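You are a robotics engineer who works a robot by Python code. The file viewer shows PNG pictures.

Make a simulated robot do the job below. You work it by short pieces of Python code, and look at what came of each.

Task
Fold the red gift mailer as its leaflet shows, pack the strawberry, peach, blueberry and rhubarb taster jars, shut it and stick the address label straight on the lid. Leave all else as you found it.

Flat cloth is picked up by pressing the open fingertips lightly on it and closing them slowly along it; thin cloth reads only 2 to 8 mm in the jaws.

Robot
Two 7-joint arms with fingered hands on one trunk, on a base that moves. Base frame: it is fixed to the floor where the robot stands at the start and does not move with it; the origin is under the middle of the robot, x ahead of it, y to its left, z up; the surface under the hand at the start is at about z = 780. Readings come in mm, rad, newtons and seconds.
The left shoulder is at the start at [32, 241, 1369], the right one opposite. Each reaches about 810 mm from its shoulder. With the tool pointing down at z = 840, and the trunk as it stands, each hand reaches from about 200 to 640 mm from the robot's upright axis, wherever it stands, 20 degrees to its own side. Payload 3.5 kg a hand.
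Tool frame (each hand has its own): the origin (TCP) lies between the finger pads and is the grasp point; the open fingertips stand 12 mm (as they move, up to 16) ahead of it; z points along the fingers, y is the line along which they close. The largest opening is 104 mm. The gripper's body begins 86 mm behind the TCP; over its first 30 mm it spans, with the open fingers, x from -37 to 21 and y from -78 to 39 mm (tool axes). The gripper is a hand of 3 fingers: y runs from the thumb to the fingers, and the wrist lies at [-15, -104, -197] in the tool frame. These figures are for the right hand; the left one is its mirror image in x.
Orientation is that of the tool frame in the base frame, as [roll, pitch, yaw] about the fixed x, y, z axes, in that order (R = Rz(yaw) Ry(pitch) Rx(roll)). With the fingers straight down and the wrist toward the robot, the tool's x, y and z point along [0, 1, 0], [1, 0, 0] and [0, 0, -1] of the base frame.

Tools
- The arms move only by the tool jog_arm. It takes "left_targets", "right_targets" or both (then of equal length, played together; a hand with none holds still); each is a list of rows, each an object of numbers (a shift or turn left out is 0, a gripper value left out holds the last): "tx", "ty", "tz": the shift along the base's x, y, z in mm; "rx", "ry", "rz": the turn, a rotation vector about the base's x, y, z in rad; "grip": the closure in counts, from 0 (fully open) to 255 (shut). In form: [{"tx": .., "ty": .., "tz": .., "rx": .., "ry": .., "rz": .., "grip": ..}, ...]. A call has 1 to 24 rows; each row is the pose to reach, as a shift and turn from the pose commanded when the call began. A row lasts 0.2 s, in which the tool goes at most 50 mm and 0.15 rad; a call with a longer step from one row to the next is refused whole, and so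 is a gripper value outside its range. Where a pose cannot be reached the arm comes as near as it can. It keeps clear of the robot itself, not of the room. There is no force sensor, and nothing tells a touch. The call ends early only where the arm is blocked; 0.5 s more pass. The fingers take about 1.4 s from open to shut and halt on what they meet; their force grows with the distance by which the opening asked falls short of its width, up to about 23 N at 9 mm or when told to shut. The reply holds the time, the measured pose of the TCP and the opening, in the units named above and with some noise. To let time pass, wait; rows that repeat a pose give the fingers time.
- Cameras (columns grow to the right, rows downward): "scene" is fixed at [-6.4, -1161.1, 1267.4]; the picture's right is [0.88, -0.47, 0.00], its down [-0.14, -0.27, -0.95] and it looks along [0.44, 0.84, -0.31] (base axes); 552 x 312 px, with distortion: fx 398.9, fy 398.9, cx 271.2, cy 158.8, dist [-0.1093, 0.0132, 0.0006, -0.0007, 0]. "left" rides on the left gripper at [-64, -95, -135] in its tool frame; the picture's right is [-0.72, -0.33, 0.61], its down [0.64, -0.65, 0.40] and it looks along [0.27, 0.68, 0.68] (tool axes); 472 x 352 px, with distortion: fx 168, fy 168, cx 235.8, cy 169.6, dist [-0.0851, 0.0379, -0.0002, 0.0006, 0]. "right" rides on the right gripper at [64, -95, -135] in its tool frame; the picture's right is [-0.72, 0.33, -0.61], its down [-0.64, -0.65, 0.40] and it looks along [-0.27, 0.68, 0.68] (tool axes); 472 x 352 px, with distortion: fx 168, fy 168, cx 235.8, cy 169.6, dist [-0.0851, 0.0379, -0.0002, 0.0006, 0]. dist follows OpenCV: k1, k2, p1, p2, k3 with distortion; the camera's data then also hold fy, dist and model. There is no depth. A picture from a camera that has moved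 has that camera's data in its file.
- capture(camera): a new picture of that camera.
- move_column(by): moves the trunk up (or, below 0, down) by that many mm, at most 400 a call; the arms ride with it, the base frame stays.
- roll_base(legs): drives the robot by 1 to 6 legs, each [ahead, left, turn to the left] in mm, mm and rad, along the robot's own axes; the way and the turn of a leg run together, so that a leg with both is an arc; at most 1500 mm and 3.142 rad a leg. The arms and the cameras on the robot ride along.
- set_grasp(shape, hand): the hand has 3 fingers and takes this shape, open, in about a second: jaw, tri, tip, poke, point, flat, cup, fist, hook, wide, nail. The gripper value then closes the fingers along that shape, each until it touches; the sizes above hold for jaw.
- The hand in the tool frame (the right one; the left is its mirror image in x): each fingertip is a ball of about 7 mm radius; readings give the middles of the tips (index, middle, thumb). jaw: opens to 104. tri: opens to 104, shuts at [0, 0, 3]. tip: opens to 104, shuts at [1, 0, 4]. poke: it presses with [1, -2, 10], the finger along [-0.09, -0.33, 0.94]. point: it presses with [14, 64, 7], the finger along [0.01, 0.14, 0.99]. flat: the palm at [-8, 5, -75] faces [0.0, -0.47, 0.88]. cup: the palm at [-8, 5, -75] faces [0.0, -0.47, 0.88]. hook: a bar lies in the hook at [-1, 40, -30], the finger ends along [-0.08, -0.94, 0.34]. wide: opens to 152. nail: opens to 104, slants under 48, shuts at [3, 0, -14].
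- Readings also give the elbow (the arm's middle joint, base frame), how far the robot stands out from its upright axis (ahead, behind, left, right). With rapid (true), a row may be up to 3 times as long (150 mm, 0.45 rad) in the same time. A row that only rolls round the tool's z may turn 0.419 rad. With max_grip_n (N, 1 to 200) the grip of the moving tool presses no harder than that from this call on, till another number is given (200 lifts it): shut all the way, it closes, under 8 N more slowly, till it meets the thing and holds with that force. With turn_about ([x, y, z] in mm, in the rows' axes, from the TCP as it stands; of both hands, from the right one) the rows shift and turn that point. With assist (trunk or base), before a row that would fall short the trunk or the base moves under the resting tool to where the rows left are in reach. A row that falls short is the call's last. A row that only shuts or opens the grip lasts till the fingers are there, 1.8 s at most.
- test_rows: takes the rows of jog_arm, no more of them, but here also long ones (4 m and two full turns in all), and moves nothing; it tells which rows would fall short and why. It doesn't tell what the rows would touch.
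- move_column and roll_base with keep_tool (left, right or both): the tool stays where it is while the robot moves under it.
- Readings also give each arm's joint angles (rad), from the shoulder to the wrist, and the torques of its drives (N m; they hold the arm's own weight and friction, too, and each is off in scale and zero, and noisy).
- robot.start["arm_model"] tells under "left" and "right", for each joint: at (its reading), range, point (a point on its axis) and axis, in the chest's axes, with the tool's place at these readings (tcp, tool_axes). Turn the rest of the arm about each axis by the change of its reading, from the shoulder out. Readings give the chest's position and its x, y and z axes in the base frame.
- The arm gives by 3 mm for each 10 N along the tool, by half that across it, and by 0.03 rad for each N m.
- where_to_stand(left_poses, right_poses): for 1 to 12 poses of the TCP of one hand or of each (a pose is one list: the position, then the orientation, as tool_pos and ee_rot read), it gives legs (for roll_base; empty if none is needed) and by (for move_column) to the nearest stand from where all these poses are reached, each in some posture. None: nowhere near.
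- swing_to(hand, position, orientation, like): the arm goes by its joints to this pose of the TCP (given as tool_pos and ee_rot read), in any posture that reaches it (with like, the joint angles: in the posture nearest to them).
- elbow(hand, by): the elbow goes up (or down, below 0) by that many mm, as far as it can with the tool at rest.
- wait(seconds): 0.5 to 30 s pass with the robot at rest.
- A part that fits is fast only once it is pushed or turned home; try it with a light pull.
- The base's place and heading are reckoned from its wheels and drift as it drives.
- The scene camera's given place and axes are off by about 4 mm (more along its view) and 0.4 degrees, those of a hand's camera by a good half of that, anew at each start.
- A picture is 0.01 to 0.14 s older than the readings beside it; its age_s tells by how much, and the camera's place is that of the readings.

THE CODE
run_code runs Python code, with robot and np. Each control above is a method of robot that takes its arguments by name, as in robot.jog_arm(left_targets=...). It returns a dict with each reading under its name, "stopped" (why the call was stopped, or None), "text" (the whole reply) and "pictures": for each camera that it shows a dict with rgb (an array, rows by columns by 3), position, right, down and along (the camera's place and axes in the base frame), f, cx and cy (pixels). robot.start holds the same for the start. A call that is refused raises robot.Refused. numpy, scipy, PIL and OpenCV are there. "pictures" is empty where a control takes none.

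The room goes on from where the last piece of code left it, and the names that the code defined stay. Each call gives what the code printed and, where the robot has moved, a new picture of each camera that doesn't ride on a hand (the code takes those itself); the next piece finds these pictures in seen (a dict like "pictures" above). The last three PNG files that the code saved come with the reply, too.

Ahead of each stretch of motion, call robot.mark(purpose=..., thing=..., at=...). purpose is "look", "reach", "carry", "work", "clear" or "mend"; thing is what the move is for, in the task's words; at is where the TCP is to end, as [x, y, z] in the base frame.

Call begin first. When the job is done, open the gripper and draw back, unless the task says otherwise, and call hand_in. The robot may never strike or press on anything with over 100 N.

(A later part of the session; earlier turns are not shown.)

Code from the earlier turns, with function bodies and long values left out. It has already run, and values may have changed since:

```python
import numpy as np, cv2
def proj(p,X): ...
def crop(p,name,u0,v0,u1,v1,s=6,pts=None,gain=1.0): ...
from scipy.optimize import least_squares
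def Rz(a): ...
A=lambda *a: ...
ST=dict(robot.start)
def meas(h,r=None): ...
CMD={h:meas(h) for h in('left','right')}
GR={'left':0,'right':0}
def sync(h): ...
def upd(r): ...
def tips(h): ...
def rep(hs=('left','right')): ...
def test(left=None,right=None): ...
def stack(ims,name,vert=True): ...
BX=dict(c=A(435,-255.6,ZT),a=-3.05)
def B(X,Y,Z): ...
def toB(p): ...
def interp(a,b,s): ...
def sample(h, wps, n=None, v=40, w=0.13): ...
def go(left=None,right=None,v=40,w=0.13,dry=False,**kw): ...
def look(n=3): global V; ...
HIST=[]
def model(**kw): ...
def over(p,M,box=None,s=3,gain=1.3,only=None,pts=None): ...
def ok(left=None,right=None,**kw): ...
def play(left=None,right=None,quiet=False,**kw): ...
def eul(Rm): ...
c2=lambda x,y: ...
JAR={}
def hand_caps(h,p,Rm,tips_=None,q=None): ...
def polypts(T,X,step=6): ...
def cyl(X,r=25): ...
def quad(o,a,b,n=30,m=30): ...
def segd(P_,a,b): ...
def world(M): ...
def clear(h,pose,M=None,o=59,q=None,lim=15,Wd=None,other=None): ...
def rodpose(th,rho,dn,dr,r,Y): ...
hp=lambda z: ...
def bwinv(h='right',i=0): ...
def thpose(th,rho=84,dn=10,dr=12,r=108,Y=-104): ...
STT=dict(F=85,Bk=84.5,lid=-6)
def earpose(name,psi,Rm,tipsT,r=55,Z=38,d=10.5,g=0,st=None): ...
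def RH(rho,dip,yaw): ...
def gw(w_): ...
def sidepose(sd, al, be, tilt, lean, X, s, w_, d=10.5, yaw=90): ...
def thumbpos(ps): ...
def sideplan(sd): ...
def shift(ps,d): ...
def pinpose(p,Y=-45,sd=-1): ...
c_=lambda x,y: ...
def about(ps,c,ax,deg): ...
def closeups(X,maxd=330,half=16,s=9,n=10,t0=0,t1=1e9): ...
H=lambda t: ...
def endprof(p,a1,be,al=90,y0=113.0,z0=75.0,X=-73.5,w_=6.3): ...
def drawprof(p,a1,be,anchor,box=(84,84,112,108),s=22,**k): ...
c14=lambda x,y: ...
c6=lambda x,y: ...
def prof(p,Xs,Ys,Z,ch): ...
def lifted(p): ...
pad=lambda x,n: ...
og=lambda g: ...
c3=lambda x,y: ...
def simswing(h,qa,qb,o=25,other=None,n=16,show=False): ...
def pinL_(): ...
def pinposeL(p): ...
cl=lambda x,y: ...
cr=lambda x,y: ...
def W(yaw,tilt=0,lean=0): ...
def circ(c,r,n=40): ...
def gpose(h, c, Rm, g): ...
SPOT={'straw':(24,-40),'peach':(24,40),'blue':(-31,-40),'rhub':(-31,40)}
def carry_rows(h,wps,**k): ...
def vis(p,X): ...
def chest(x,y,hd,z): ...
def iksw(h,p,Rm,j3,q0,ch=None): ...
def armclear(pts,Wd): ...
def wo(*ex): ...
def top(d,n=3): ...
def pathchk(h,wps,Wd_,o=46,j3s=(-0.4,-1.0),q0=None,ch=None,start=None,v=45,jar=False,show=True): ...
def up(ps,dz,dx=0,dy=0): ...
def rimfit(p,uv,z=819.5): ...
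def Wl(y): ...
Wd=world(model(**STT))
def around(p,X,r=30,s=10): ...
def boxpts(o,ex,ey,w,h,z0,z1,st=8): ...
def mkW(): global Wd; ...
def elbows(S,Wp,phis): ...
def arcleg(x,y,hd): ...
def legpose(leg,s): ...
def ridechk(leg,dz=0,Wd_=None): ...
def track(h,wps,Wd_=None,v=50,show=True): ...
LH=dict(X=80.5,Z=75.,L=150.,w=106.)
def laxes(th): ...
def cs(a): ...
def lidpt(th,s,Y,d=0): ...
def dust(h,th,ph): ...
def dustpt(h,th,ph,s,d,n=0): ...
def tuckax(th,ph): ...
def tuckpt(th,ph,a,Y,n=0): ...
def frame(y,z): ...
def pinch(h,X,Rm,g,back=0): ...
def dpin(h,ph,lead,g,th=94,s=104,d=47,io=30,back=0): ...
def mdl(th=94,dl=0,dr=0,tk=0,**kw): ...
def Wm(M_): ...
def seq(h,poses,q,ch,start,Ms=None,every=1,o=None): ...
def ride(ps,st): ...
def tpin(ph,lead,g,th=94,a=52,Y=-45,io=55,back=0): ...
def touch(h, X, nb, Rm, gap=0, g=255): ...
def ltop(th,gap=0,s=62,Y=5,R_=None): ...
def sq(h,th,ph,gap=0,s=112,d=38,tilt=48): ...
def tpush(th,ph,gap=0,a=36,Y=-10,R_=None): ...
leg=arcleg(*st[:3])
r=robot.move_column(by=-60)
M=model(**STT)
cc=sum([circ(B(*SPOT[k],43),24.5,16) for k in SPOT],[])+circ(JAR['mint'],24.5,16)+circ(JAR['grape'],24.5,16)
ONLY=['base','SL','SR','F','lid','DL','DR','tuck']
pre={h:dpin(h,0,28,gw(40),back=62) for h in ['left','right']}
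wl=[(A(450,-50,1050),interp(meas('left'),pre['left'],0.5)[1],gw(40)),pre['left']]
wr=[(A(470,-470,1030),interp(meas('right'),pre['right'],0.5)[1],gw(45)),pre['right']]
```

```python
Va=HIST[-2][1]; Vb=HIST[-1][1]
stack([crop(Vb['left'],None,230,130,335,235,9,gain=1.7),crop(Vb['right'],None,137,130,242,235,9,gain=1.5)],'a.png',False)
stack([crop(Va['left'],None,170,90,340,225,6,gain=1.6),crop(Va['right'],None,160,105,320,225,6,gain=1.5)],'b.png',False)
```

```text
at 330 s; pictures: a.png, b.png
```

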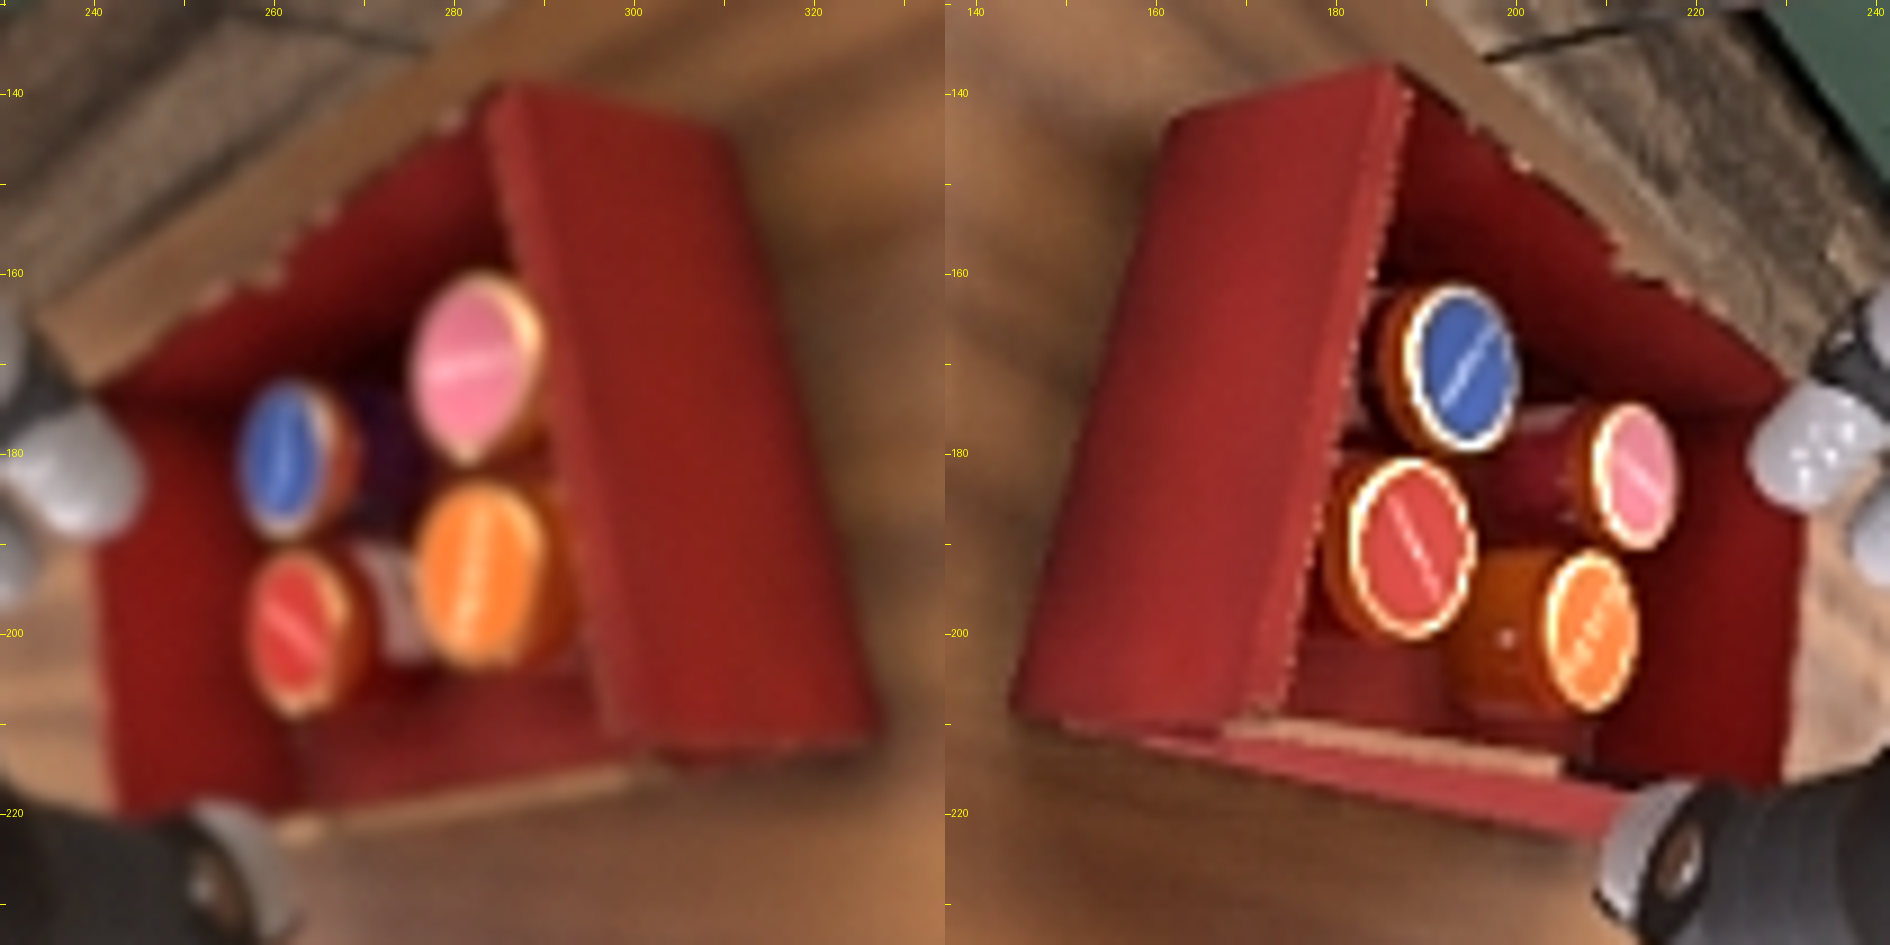

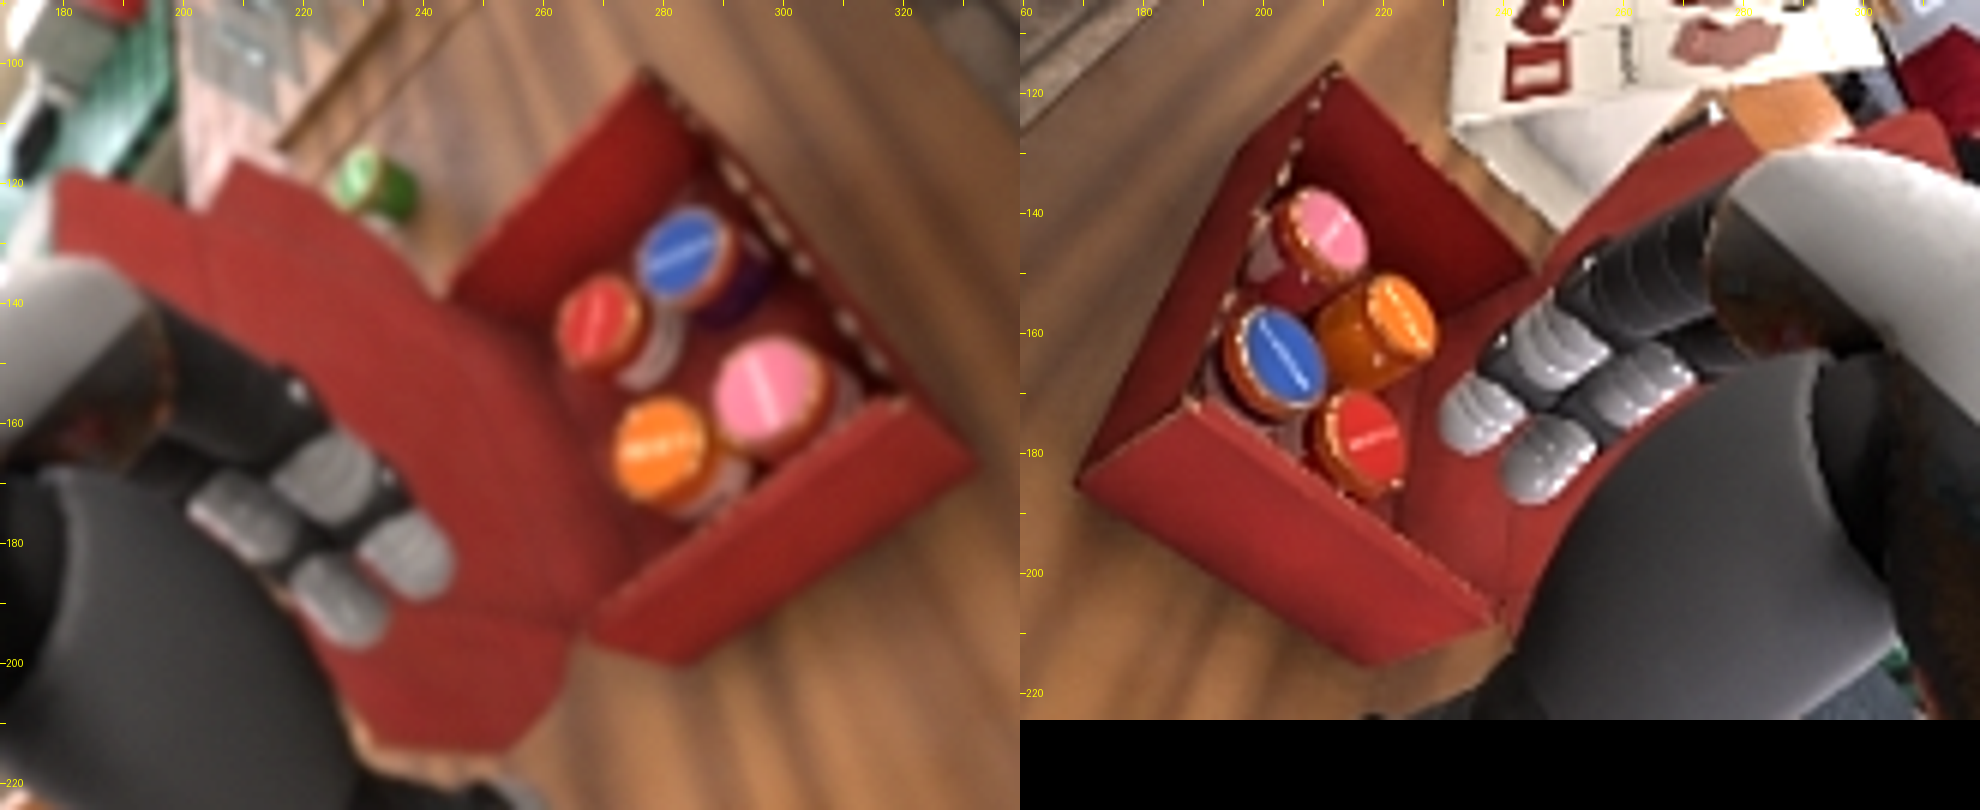

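```python
def bfit(obs,x0,names,verbose=True):
    # obs: (pic, fn(params)->box point, uv)
    def f(x):
        P_=dict(zip(names,x)); c=BX['c']+A(P_.get('dx',0),P_.get('dy',0),P_.get('dz',0)); Rb=Rz(BX['a']+P_.get('da',0)); o=[]
        for p,fn,uv in obs:
            X=fn(P_) if callable(fn) else A(*fn); o+=list(proj(p,c+Rb@X)-uv)
        return np.r_[o,0.02*(x-x0)]
    s=least_squares(f,np.array(x0,float)); out={k:round(float(v),1) for k,v in zip(names,s.x)}
    if verbose: print(out,'res',s.fun[:-len(x0)].round(1).reshape(-1,2).tolist())
    return out
hw=lambda P:P.get('hw',116)
dl=lambda h,s_:(lambda P:dustpt(h,P['th'],0,P.get('s1',119) if s_ else 63,P.get('D',64)))
obs=[(Vb['left'],lambda P:A(-77.5,hw(P),0),(310.8,144.2)),(Vb['left'],lambda P:A(77.5,hw(P),0),(327.3,211.7)),(Vb['left'],lambda P:A(-77,hw(P),77),(287.3,138.9)),
(Vb['right'],lambda P:A(-77.5,-hw(P),0),(161.7,142.8)),(Vb['right'],lambda P:A(77.5,-hw(P),0),(143.7,208.6)),(Vb['right'],lambda P:A(-77,-hw(P),77),(184.3,136.7)),
(Va['left'],lambda P:A(-77.5,hw(P),0),(332.8,166.7)),(Va['left'],lambda P:A(77.5,hw(P),0),(283.7,200.8)),(Va['left'],lambda P:A(-77,-hw(P),77),(277.5,100.3)),
(Va['right'],lambda P:A(-77.5,-hw(P),0),(169,185)),(Va['right'],lambda P:A(77.5,-hw(P),0),(217.8,215.7)),(Va['right'],lambda P:A(-77,hw(P),77),(212,114.8)),
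(Va['left'],dl('right',1),(208.7,115.7)),(Va['left'],dl('left',1),(230.5,214)),(Va['right'],dl('left',1),(277.5,124.2)),(Vb['right'],dl('right',1),(205.2,214.8)),
(Va['left'],lambda P:lidpt(P['th'],P['L'],-103),(203.3,125))]
F_=bfit(obs,[0,0,0,0,116,94,119,64,150],['dx','dy','dz','da','hw','th','s1','D','L'])
```

```text
{'dx': 1.0, 'dy': 0.7, 'dz': 0.8, 'da': -1.0, 'hw': 114.5, 'th': 95.2, 's1': 121.2, 'D': 63.4, 'L': 146.3} res [[0.2, 0.0], [0.6, 0.2], [-1.4, -0.5], [0.2, 0.6], [-0.5, 1.1], [2.4, 0.7], [1.6, -0.1], [0.5, -0.4], [0.0, -0.2], [-1.2, 0.7], [-1.0, 1.0], [0.9, 1.1], [-0.1, -1.0], [0.6, -0.0], [0.6, 0.8], [0.0, 0.5], [0.3, -0.7]]
at 330 s; pictures: none, as the robot has not moved
```

```python
BX['c']=BX['c']+A(1,0.7,0.5); BX['a']=6.5; STT['lid']=-3; LH.update(L=148.,w=105.,Z=74.5)
for k in SPOT: JAR[k]=B(*SPOT[k],43)
HS=['left','right']
def both(f): return dict(left=f('left'),right=f('right'))
TH=95
P1=both(lambda h:[dpin(h,0,28,gw(40),th=TH,back=30),dpin(h,0,28,gw(40),th=TH,back=8),dpin(h,2,26,gw(36),th=TH)])
arc=both(lambda h:[dpin(h,ph,ld,255,th=th) for ph,ld,th in [(12,16,TH),(20,14,TH),(28,12,94.5),(36,10,94),(44,8,94),(52,6,93.5),(60,4,93),(68,2,93),(76,1,93),(84,0,93),(91,0,93)]])
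if ok(left=P1['left']+arc['left'],right=P1['right']+arc['right']):
    play(**P1,quiet=True)
    look(2)
    stack([crop(V['left'],None,180,120,340,280,6,gain=1.6),crop(V['right'],None,132,120,292,280,6,gain=1.5)],'a.png',False)
    rep()
    for h in HS: print(h,[toB(t).round(1) for t in tips(h)])
```

```text
t 331.1 stopped None
left [510.7 -90.5 958.2] err [ 0.4  2.1 -2.9] [0.  0.2 0.1] w 38.4 q [1.03, 0.46, -0.89, 0.99, 1.76, -1.73, -2.39] tq [12.77, 1.96, 4.16, 2.34, 0.62, 0.0, 0.04] elb [287.0, 79.4, 1152.2]
   tips [[487.5, -102.3, 953.2], [496.8, -113.4, 962.8], [532.7, -76.7, 954.3]]
right [ 543.5 -398.6  960.8] err [-1.8  1.4 -0.3] [-0.1 -0.1 -0.1] w 35.1 q [1.0, 0.45, -0.83, 1.03, -1.43, 1.74, 0.79] tq [13.36, 1.77, 4.18, 3.24, 0.74, 0.1, 0.14] elb [366.1, -623.3, 1145.0]
   tips [[519.1, -393.3, 956.4], [524.5, -379.1, 964.5], [566.0, -406.3, 956.1]]
left [array([ 63. , 147.7, 172.7]), array([ 70.9, 135.5, 182.3]), array([110.8, 168. , 173.8])]
right [array([  61.5, -145.1,  175.9]), array([  68.4, -131.6,  184. ]), array([ 106.5, -163.3,  175.6])]
at 331 s; pictures: scene, a.png
```

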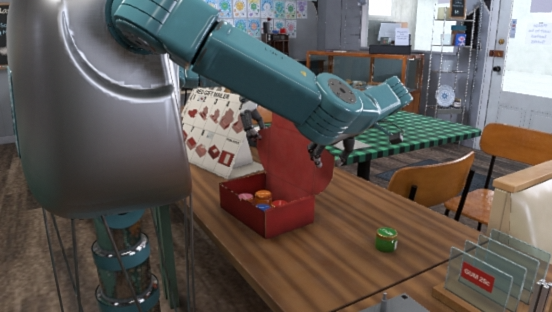

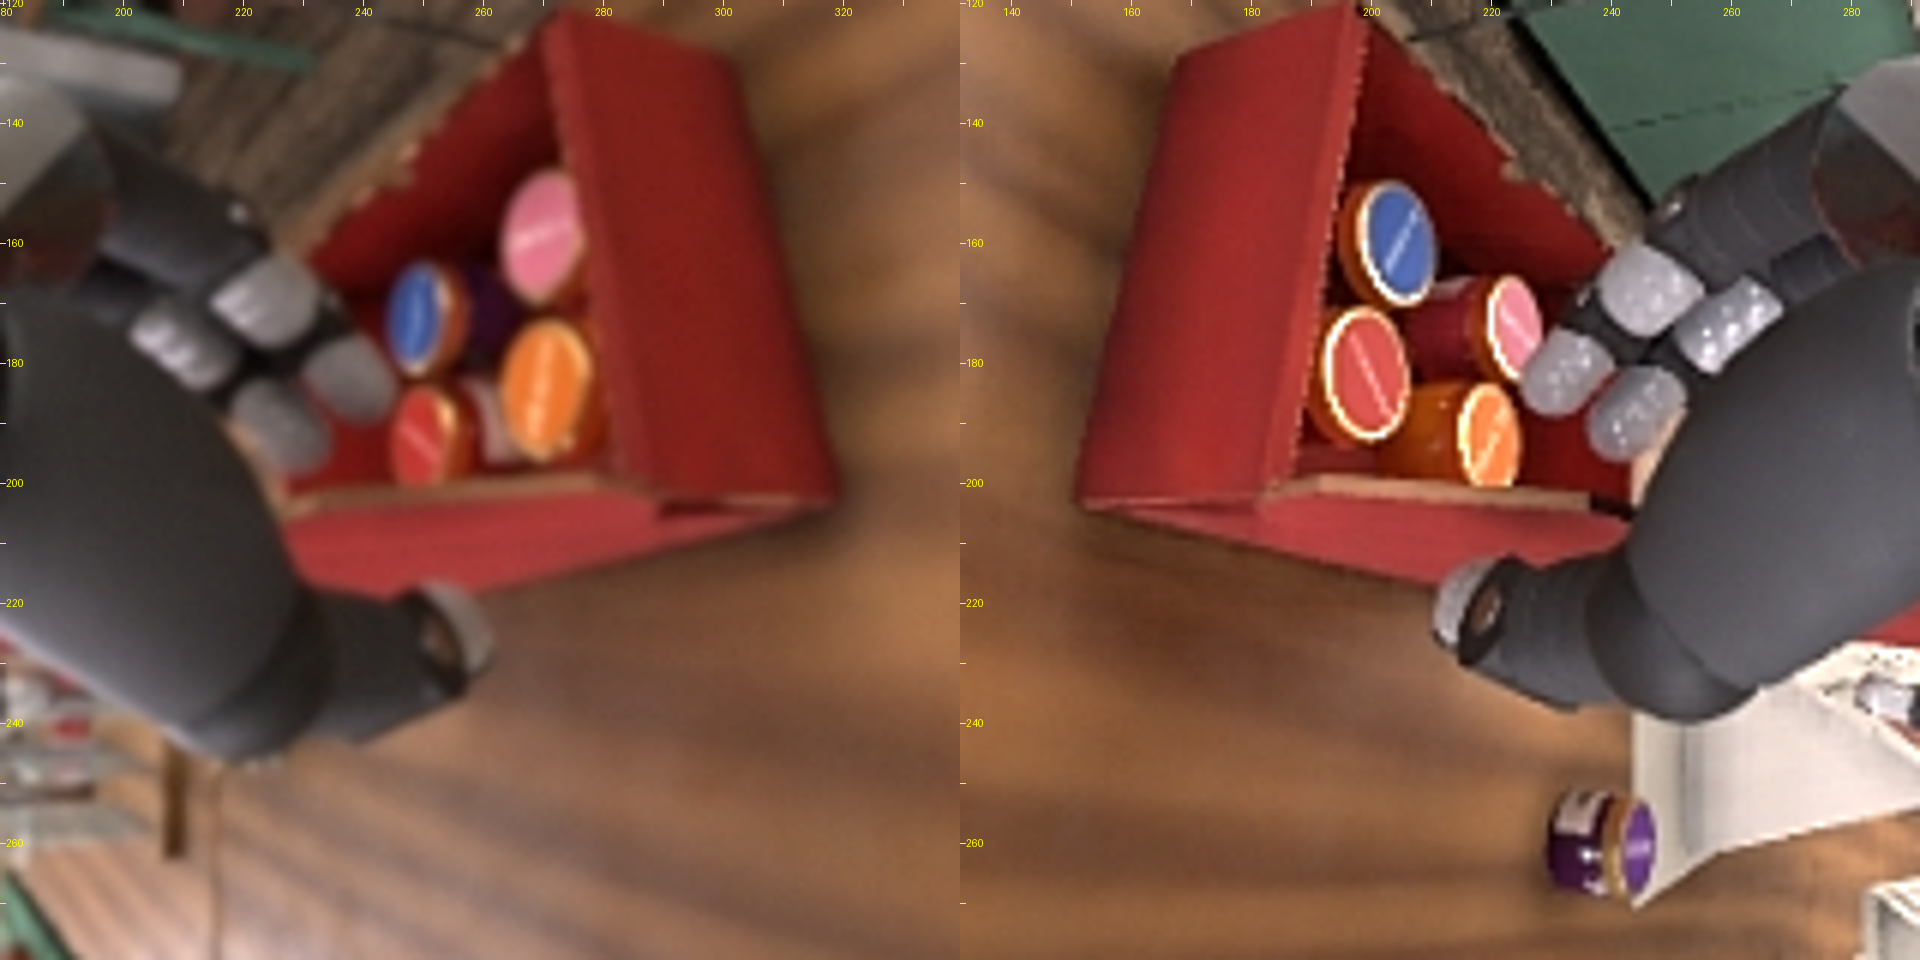

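```python
robot.mark(purpose='work',thing='dust flaps of the mailer lid',at=[float(x) for x in arc['right'][-1][0]])
P2=both(lambda h:[dpin(h,ph,ld,255,th=TH) for ph,ld in [(4,23),(6,20),(8,18),(9,16),(14,14),(21,13),(28,12)]])
play(**P2)
look(2)
M2=mdl(95,28,28)
stack([over(V['left'],M2,s=5,box=(170,100,360,290),only=ONLY,gain=1.5),over(V['right'],M2,s=5,box=(112,100,302,290),only=ONLY,gain=1.5)],'a.png',False)
over(V['scene'],M2,box=(200,90,360,250),s=6,only=ONLY).save('b.png')
for h in HS: print(h,[toB(t).round(1) for t in tips(h)])
```

```text
t 333.0 stopped None
left [490.  -98.7 961.1] err [-0.2  2.1 -1.9] [-0.  -0.   0.3] w 5.2 q [0.89, 0.61, -0.86, 1.34, 1.78, -1.52, -2.1] tq [12.89, 0.91, 5.66, 2.98, 1.32, 0.43, -0.08] elb [243.4, 114.3, 1138.6]
   tips [[487.4, -99.6, 958.3], [491.7, -113.9, 964.1], [498.7, -94.1, 959.3]]
right [ 525.2 -397.3  962.7] err [ 1.3 -0.7 -0.3] [ 0.   0.2 -0.1] w 2.2 q [0.85, 0.58, -0.77, 1.35, -1.43, 1.56, 1.08] tq [12.2, 0.55, 4.72, 3.36, 1.24, -0.33, 0.06] elb [335.4, -663.6, 1125.5]
   tips [[521.3, -400.6, 957.1], [524.5, -383.5, 965.3], [534.2, -401.4, 959.3]]
left [array([ 63.1, 150.3, 177.8]), array([ 65.8, 135.7, 183.6]), array([ 75.1, 154.5, 178.8])]
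right [array([  62.8, -152.6,  176.6]), array([  67.9, -135.9,  184.8]), array([  75.5, -154.9,  178.8])]
at 333 s; pictures: scene, a.png, b.png
```

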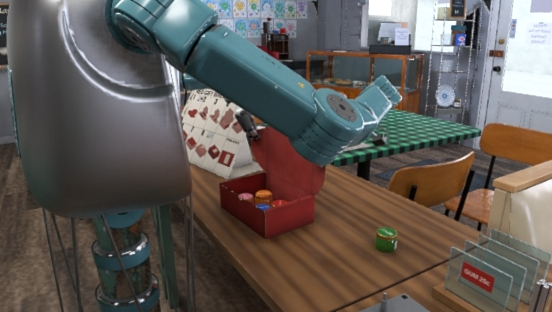

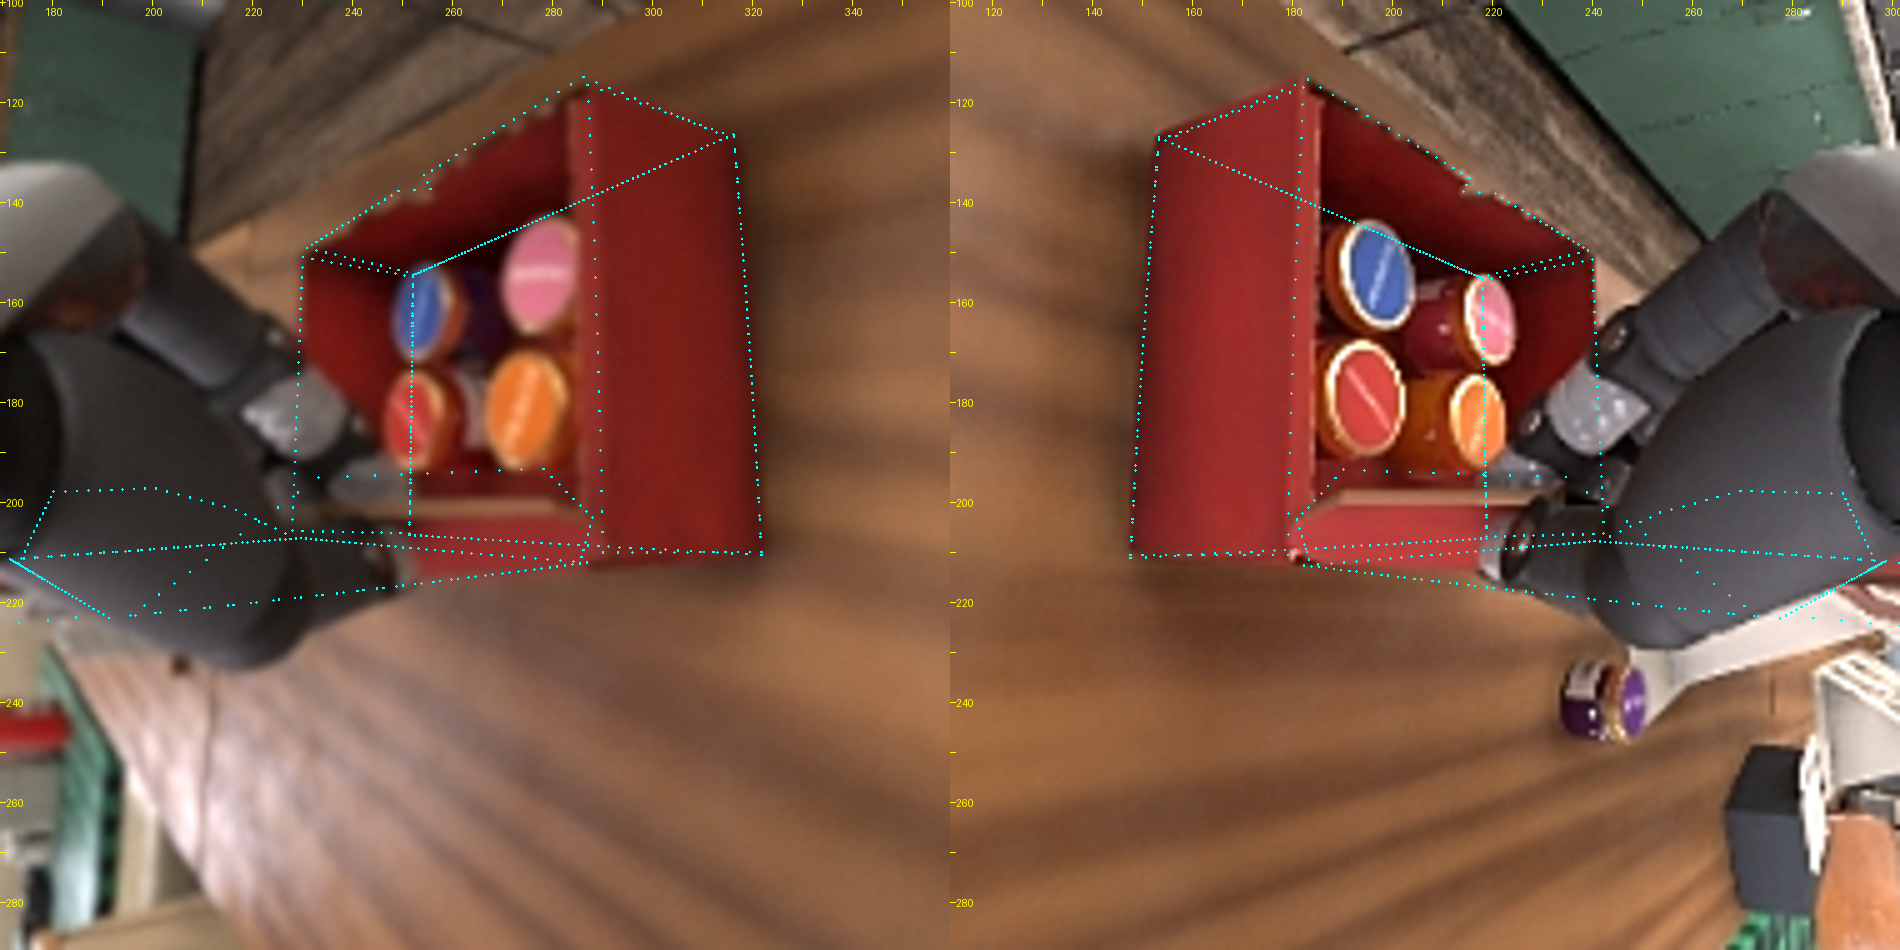

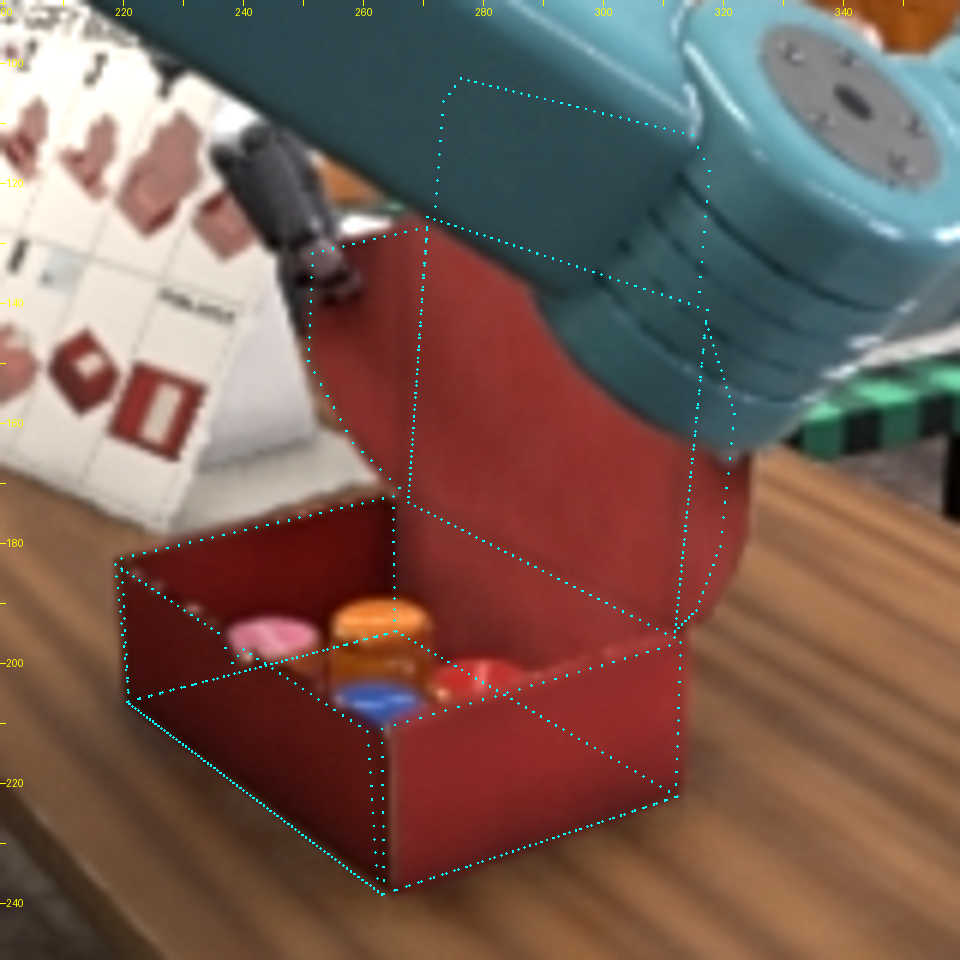

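```python
play(**both(lambda h:arc[h][3:]))
look(2)
M2=mdl(93,91,91)
stack([over(V['left'],M2,s=4,box=(150,70,390,310),only=ONLY,gain=1.5),over(V['right'],M2,s=4,box=(82,70,322,310),only=ONLY,gain=1.5)],'a.png',False)
over(V['scene'],M2,box=(200,90,360,250),s=6,only=ONLY).save('b.png')
for h in HS: print(h,[toB(t).round(1) for t in tips(h)])
```

```text
t 335.3 stopped None
left [ 466.3 -146.4  963.2] err [ 0.6  2.2 -0.6] [-0.4  0.1  0.3] w 2.6 q [0.61, 0.74, -0.86, 2.05, 0.94, -1.0, -0.75] tq [8.37, 1.34, 4.69, 4.0, 0.48, 1.32, -0.08] elb [177.9, 137.3, 1106.1]
   tips [[462.0, -148.6, 957.5], [477.4, -149.5, 966.7], [465.2, -137.8, 960.8]]
right [ 489.7 -356.3  962.8] err [ 0.4 -0.8 -1. ] [0.4 0.2 0. ] w 0.0 q [0.52, 0.65, -0.73, 2.06, -2.24, 1.1, 2.34] tq [7.95, 0.92, 3.83, 4.54, 0.5, -1.16, 0.02] elb [265.2, -690.5, 1083.3]
   tips [[485.0, -355.6, 956.1], [500.1, -350.2, 965.6], [491.4, -366.4, 960.8]]
left [array([ 32.4, 104.5, 177. ]), array([ 47.6, 101.9, 186.2]), array([ 36.8, 114.9, 180.3])]
right [array([  31.9, -103.7,  175.6]), array([  47.4, -100.1,  185.1]), array([  37. , -115.2,  180.3])]
at 336 s; pictures: scene, a.png, b.png
```

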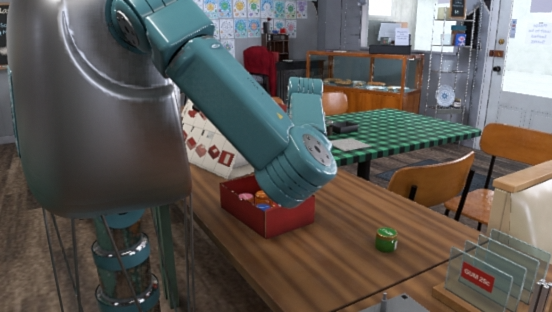

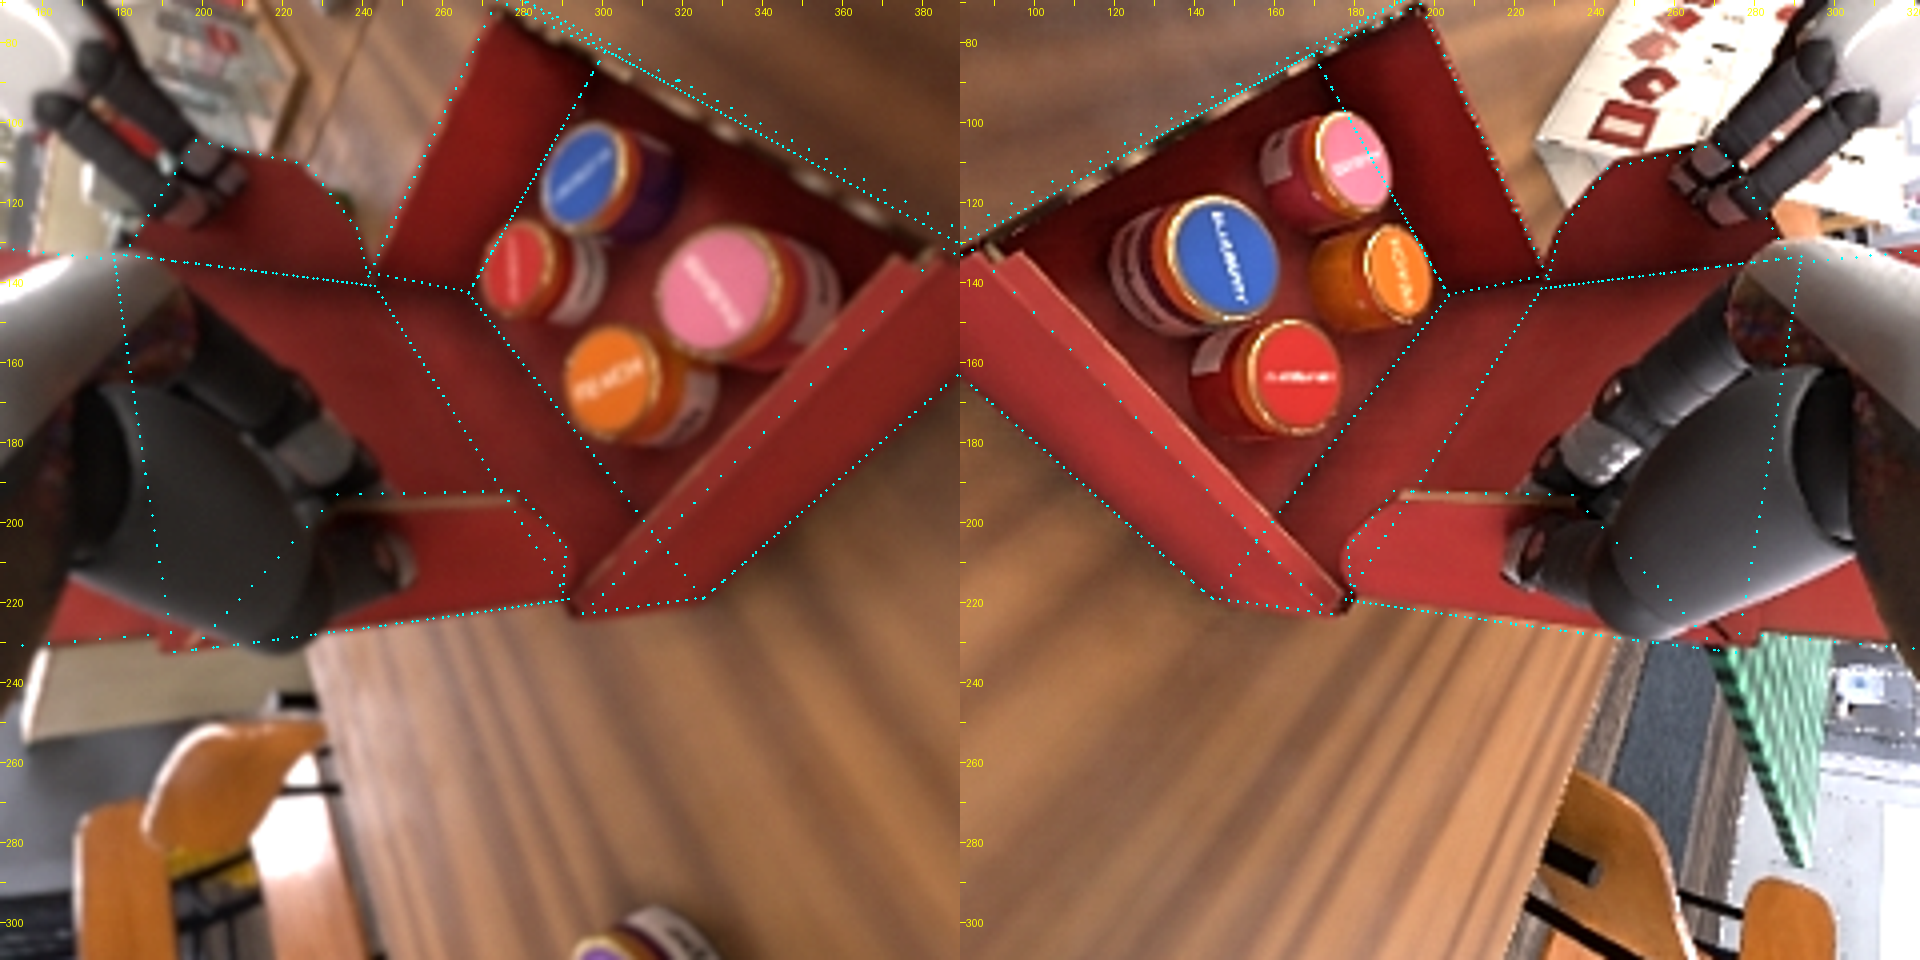

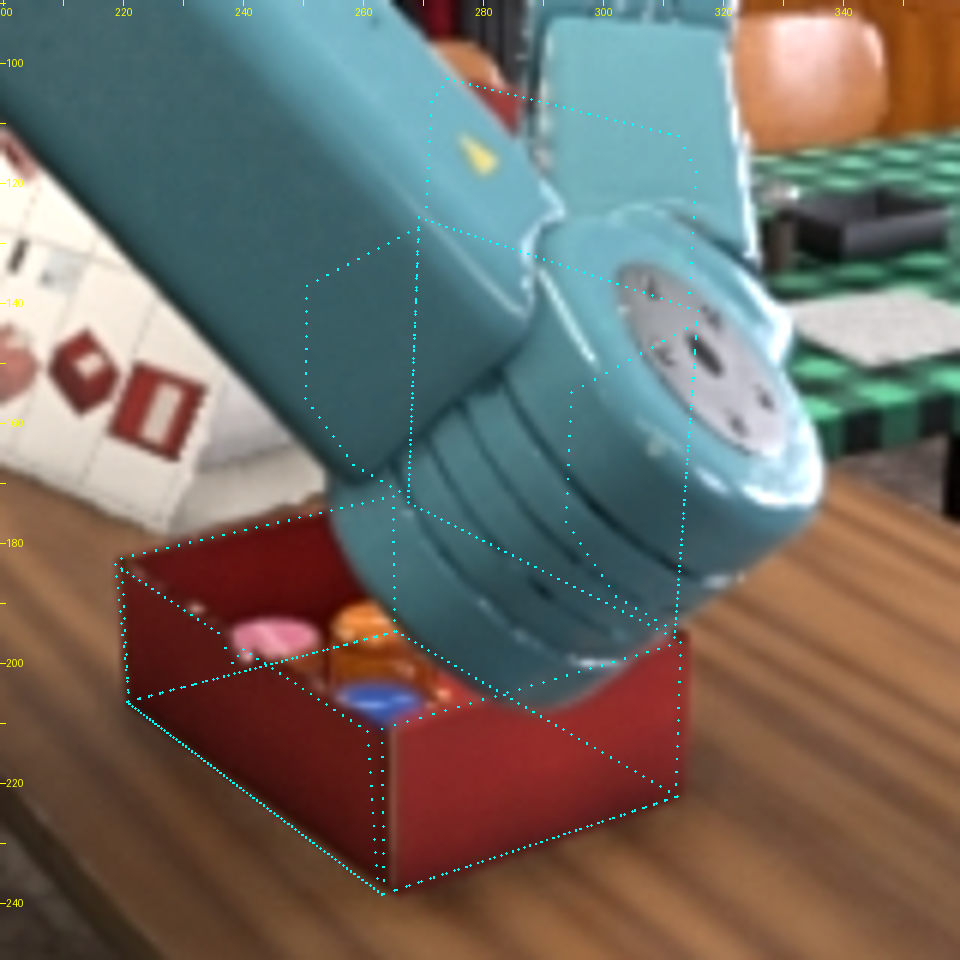

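```python
STT['F']=89.5
PD=V
rel=both(lambda h:[dpin(h,81,0,255,th=93),dpin(h,72,0,gw(12),th=93),dpin(h,63,0,gw(24),th=93.5),dpin(h,58,2,gw(32),th=94,back=8),dpin(h,56,4,gw(32),th=94,back=32),dpin(h,54,8,gw(32),th=94,back=55)])
W58=Wm(mdl(94.5,57,57))
tpre=tpin(0,26,gw(40),th=95,back=50)
wr=[(B(75,-165,275),interp(rel['right'][-1],tpre,0.55)[1],gw(38)),tpre]
lw=sq('left',94,57,gap=30)
wl=[(B(65,185,212),interp(rel['left'][-1],lw,0.55)[1],gw(12)),lw]
for h,w_ in [('left',wl),('right',wr)]:
    track(h,rel[h]+w_,W58,show=(h=='right')); pathchk(h,w_,W58,o=None,j3s=(-0.7,),v=25,start=rel[h][-1])
print(ok(left=rel['left']+wl,right=rel['right']+wr+[tpin(0,26,gw(40),th=95)]))
```

```text
[ 464.  -92. 1006.] [0] [0.71, 0.83, -0.7, 1.72, 1.82, -1.24, -1.6] {'idxtip/DL': 19, 'midtip/DL': 23, 'thumbtip/DL': 28}
[476. -76. 998.] [0] [0.72, 0.81, -0.7, 1.52, 2.0, -1.28, -1.71] {'idxtip/DL': 24, 'midtip/DL': 29, 'idx/DL': 34}
[488. -67. 989.] [0] [0.73, 0.75, -0.7, 1.3, 2.15, -1.34, -1.78] {'idxtip/DL': 31, 'midtip/DL': 38, 'idx/DL': 40}
[497. -74. 977.] [0] [0.73, 0.66, -0.7, 1.11, 2.25, -1.4, -1.81] {'idxtip/DL': 29, 'idx/DL': 35, 'midtip/DL': 36}
[506. -82. 965.] [0] [0.75, 0.56, -0.7, 0.88, 2.35, -1.47, -1.85] {'wrist/leaflet': 21, 'fore/leaflet': 21, 'idxtip/DL': 29}
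[ 491. -365.  964.] 0 [0.55, 0.69, -0.72, 1.99, -2.01, 1.09, 2.06] [ 274. -700. 1092.] {'fore/tuck': 148, 'fore/DR': 151}
[ 495. -373.  964.] 0 [0.59, 0.7, -0.7, 1.88, -1.79, 1.16, 1.78] [ 282. -701. 1098.] {'fore/tuck': 148, 'fore/DR': 154}
[ 498. -385.  974.] 0 [0.65, 0.69, -0.68, 1.78, -1.62, 1.29, 1.56] [ 295. -698. 1107.] {'fore/tuck': 156, 'fore/DR': 169}
[ 485. -399. 1014.] 0 [0.66, 0.77, -0.63, 1.92, -1.58, 1.31, 1.67] [ 290. -719. 1122.] {'fore/tuck': 192, 'fore/DR': 210}
[ 498. -403. 1025.] 0 [0.7, 0.75, -0.6, 1.83, -1.49, 1.38, 1.43] [ 298. -714. 1125.] {'fore/tuck': 199, 'fore/DR': 220}
[ 511. -406. 1036.] 0 [0.74, 0.73, -0.59, 1.74, -1.42, 1.47, 1.2] [ 308. -707. 1129.] {'fore/tuck': 207, 'fore/DR': 232}
[ 524. -409. 1047.] 0 [0.8, 0.69, -0.59, 1.63, -1.37, 1.56, 0.98] [ 321. -698. 1134.] {'fore/tuck': 215, 'fore/DR': 243}
[ 535. -407. 1057.] 0 [0.86, 0.65, -0.59, 1.53, -1.34, 1.66, 0.78] [ 335. -686. 1141.] {'fore/tuck': 220, 'fore/DR': 249}
[ 536. -383. 1065.] 0 [0.92, 0.58, -0.62, 1.47, -1.35, 1.72, 0.62] [ 350. -665. 1144.] {'fore/tuck': 206, 'fore/DR': 240}
[ 537. -359. 1073.] 0 [0.98, 0.51, -0.66, 1.4, -1.36, 1.77, 0.46] [ 364. -643. 1150.] {'fore/tuck': 194, 'fore/DR': 230}
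[ 539. -335. 1082.] 0 [1.04, 0.43, -0.69, 1.31, -1.38, 1.82, 0.3] [ 377. -620. 1158.] {'fore/tuck': 182, 'fore/lid': 223}
[ 498. -403. 1025.] [0] [0.75, 0.8, -0.7, 1.83, -1.44, 1.31, 1.43] {'idxtip/DR': 33, 'midtip/DR': 38, 'thumbtip/DR': 40}
[ 512. -406. 1036.] [0] [0.81, 0.78, -0.7, 1.73, -1.35, 1.39, 1.18] {'fore/tuck': 99, 'fore/DR': 99}
[ 525. -409. 1048.] [0] [0.86, 0.75, -0.7, 1.62, -1.29, 1.5, 0.94] {'fore/tuck': 99, 'fore/DR': 99}
[ 535. -404. 1058.] [0] [0.92, 0.69, -0.7, 1.52, -1.28, 1.6, 0.74] {'fore/tuck': 99, 'fore/DR': 99}
[ 536. -381. 1066.] [0] [0.96, 0.61, -0.7, 1.46, -1.3, 1.67, 0.6] {'thumbtip/tuck': 35, 'midtip/tuck': 36, 'fore/tuck': 99}
[ 537. -358. 1074.] [0] [1.0, 0.53, -0.7, 1.39, -1.33, 1.74, 0.45] {'thumbtip/tuck': 19, 'idxtip/tuck': 29, 'midtip/tuck': 32}
[ 539. -335. 1082.] [0] [1.05, 0.44, -0.7, 1.31, -1.37, 1.82, 0.3] {'thumbtip/tuck': 15, 'idxtip/tuck': 24, 'thumb/tuck': 25}
True
at 336 s; pictures: scene
```

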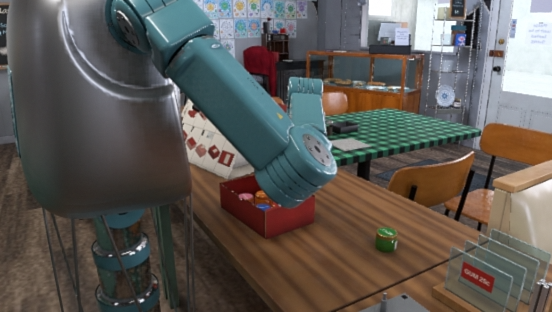

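```python
wl=[(B(58,178,212),interp(rel['left'][-1],sq('left',94,57),0.6)[1],255)]
robot.mark(purpose='reach',thing='tuck flap of the mailer lid',at=[float(x) for x in tpin(0,26,0,th=95)[0]])
oldc=dict(CMD),dict(GR)
for h in HS: CMD[h]=rel[h][-1][:2]; GR[h]=rel[h][-1][2]
n=len(sample('right',wr,w=0.14)); Ls=rel['left']+sample('left',wl,n); Rs=rel['right']+sample('right',wr,n)
CMD.update(oldc[0]); GR.update(oldc[1])
print(len(Ls),test(Ls,Rs)[:200])
play(left=Ls,right=Rs)
look(3)
M2=mdl(95,57,57)
stack([over(V['left'],M2,s=4,box=(150,70,390,310),only=ONLY,gain=1.5),over(V['right'],M2,s=4,box=(82,70,322,310),only=ONLY,gain=1.5)],'a.png',False)
over(V['scene'],M2,box=(200,90,360,250),s=6,only=ONLY).save('b.png')
```

```text
16 every row is in reach
left fingertips at the last pose, as now bent (base frame): [[474.0, -75.0, 989.0], [489.0, -77.0, 996.0], [481.0, -65.0, 986.0]]
right fingertips at the last pose, as now bent (
Traceback (most recent call last):
  File "code231", line 8, in <module>
    play(left=Ls,right=Rs)
    ~~~~^^^^^^^^^^^^^^^^^^
  File "code35", line 3, in play
    r=_play(left,right,quiet,**kw)
  File "code10", line 29, in play
    r=robot.jog_arm(**k,**kw); upd(r); globals()['LAST']=r
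Refused: row 1 steps farther than a row can; nothing moved
at 336 s; pictures: scene
```

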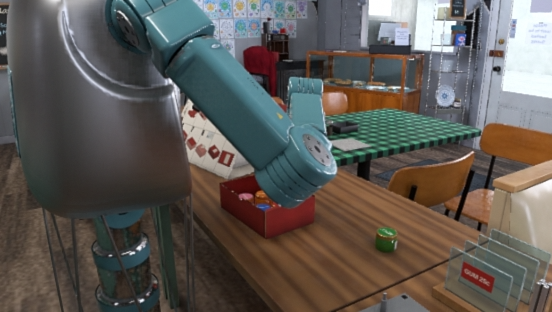

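```python
rel=both(lambda h:[dpin(h,83,0,gw(4),th=93),dpin(h,73,2,gw(14),th=93),dpin(h,64,3,gw(26),th=93.5),dpin(h,58,3,gw(32),th=94,back=8),dpin(h,56,4,gw(32),th=94,back=32),dpin(h,54,8,gw(32),th=94,back=55)])
play(left=rel['left']+Ls[6:],right=rel['right']+Rs[6:])
look(3)
M2=mdl(95,57,57)
stack([over(V['left'],M2,s=4,box=(150,70,390,310),only=ONLY,gain=1.5),over(V['right'],M2,s=4,box=(82,70,322,310),only=ONLY,gain=1.5)],'a.png',False)
over(V['scene'],M2,box=(200,90,360,250),s=6,only=ONLY).save('b.png')
```

```text
t 339.9 stopped None
left [479.9 -70.8 991.2] err [ 0.8  1.9 -1.3] [ 0.1  0.1 -0.1] w 0.0 q [0.69, 0.76, -0.66, 1.36, 2.13, -1.34, -1.75] tq [9.76, 4.93, 4.97, 2.6, 0.89, 0.16, -0.03] elb [192.0, 146.2, 1122.6]
   tips [[474.1, -76.0, 988.0], [491.4, -73.1, 993.5], [481.8, -69.4, 990.3]]
right [ 540.7 -336.3 1079.8] err [ 2.1 -1.  -1.9] [ 0.2  0.  -0.1] w 39.6 q [1.07, 0.45, -0.75, 1.29, -1.34, 1.79, 0.27] tq [13.55, 0.39, 4.47, 2.76, 0.77, -0.15, 0.12] elb [379.2, -622.5, 1166.5]
   tips [[518.5, -339.0, 1063.5], [512.3, -330.2, 1076.2], [566.8, -331.1, 1087.7]]
at 340 s; pictures: scene, a.png, b.png
```

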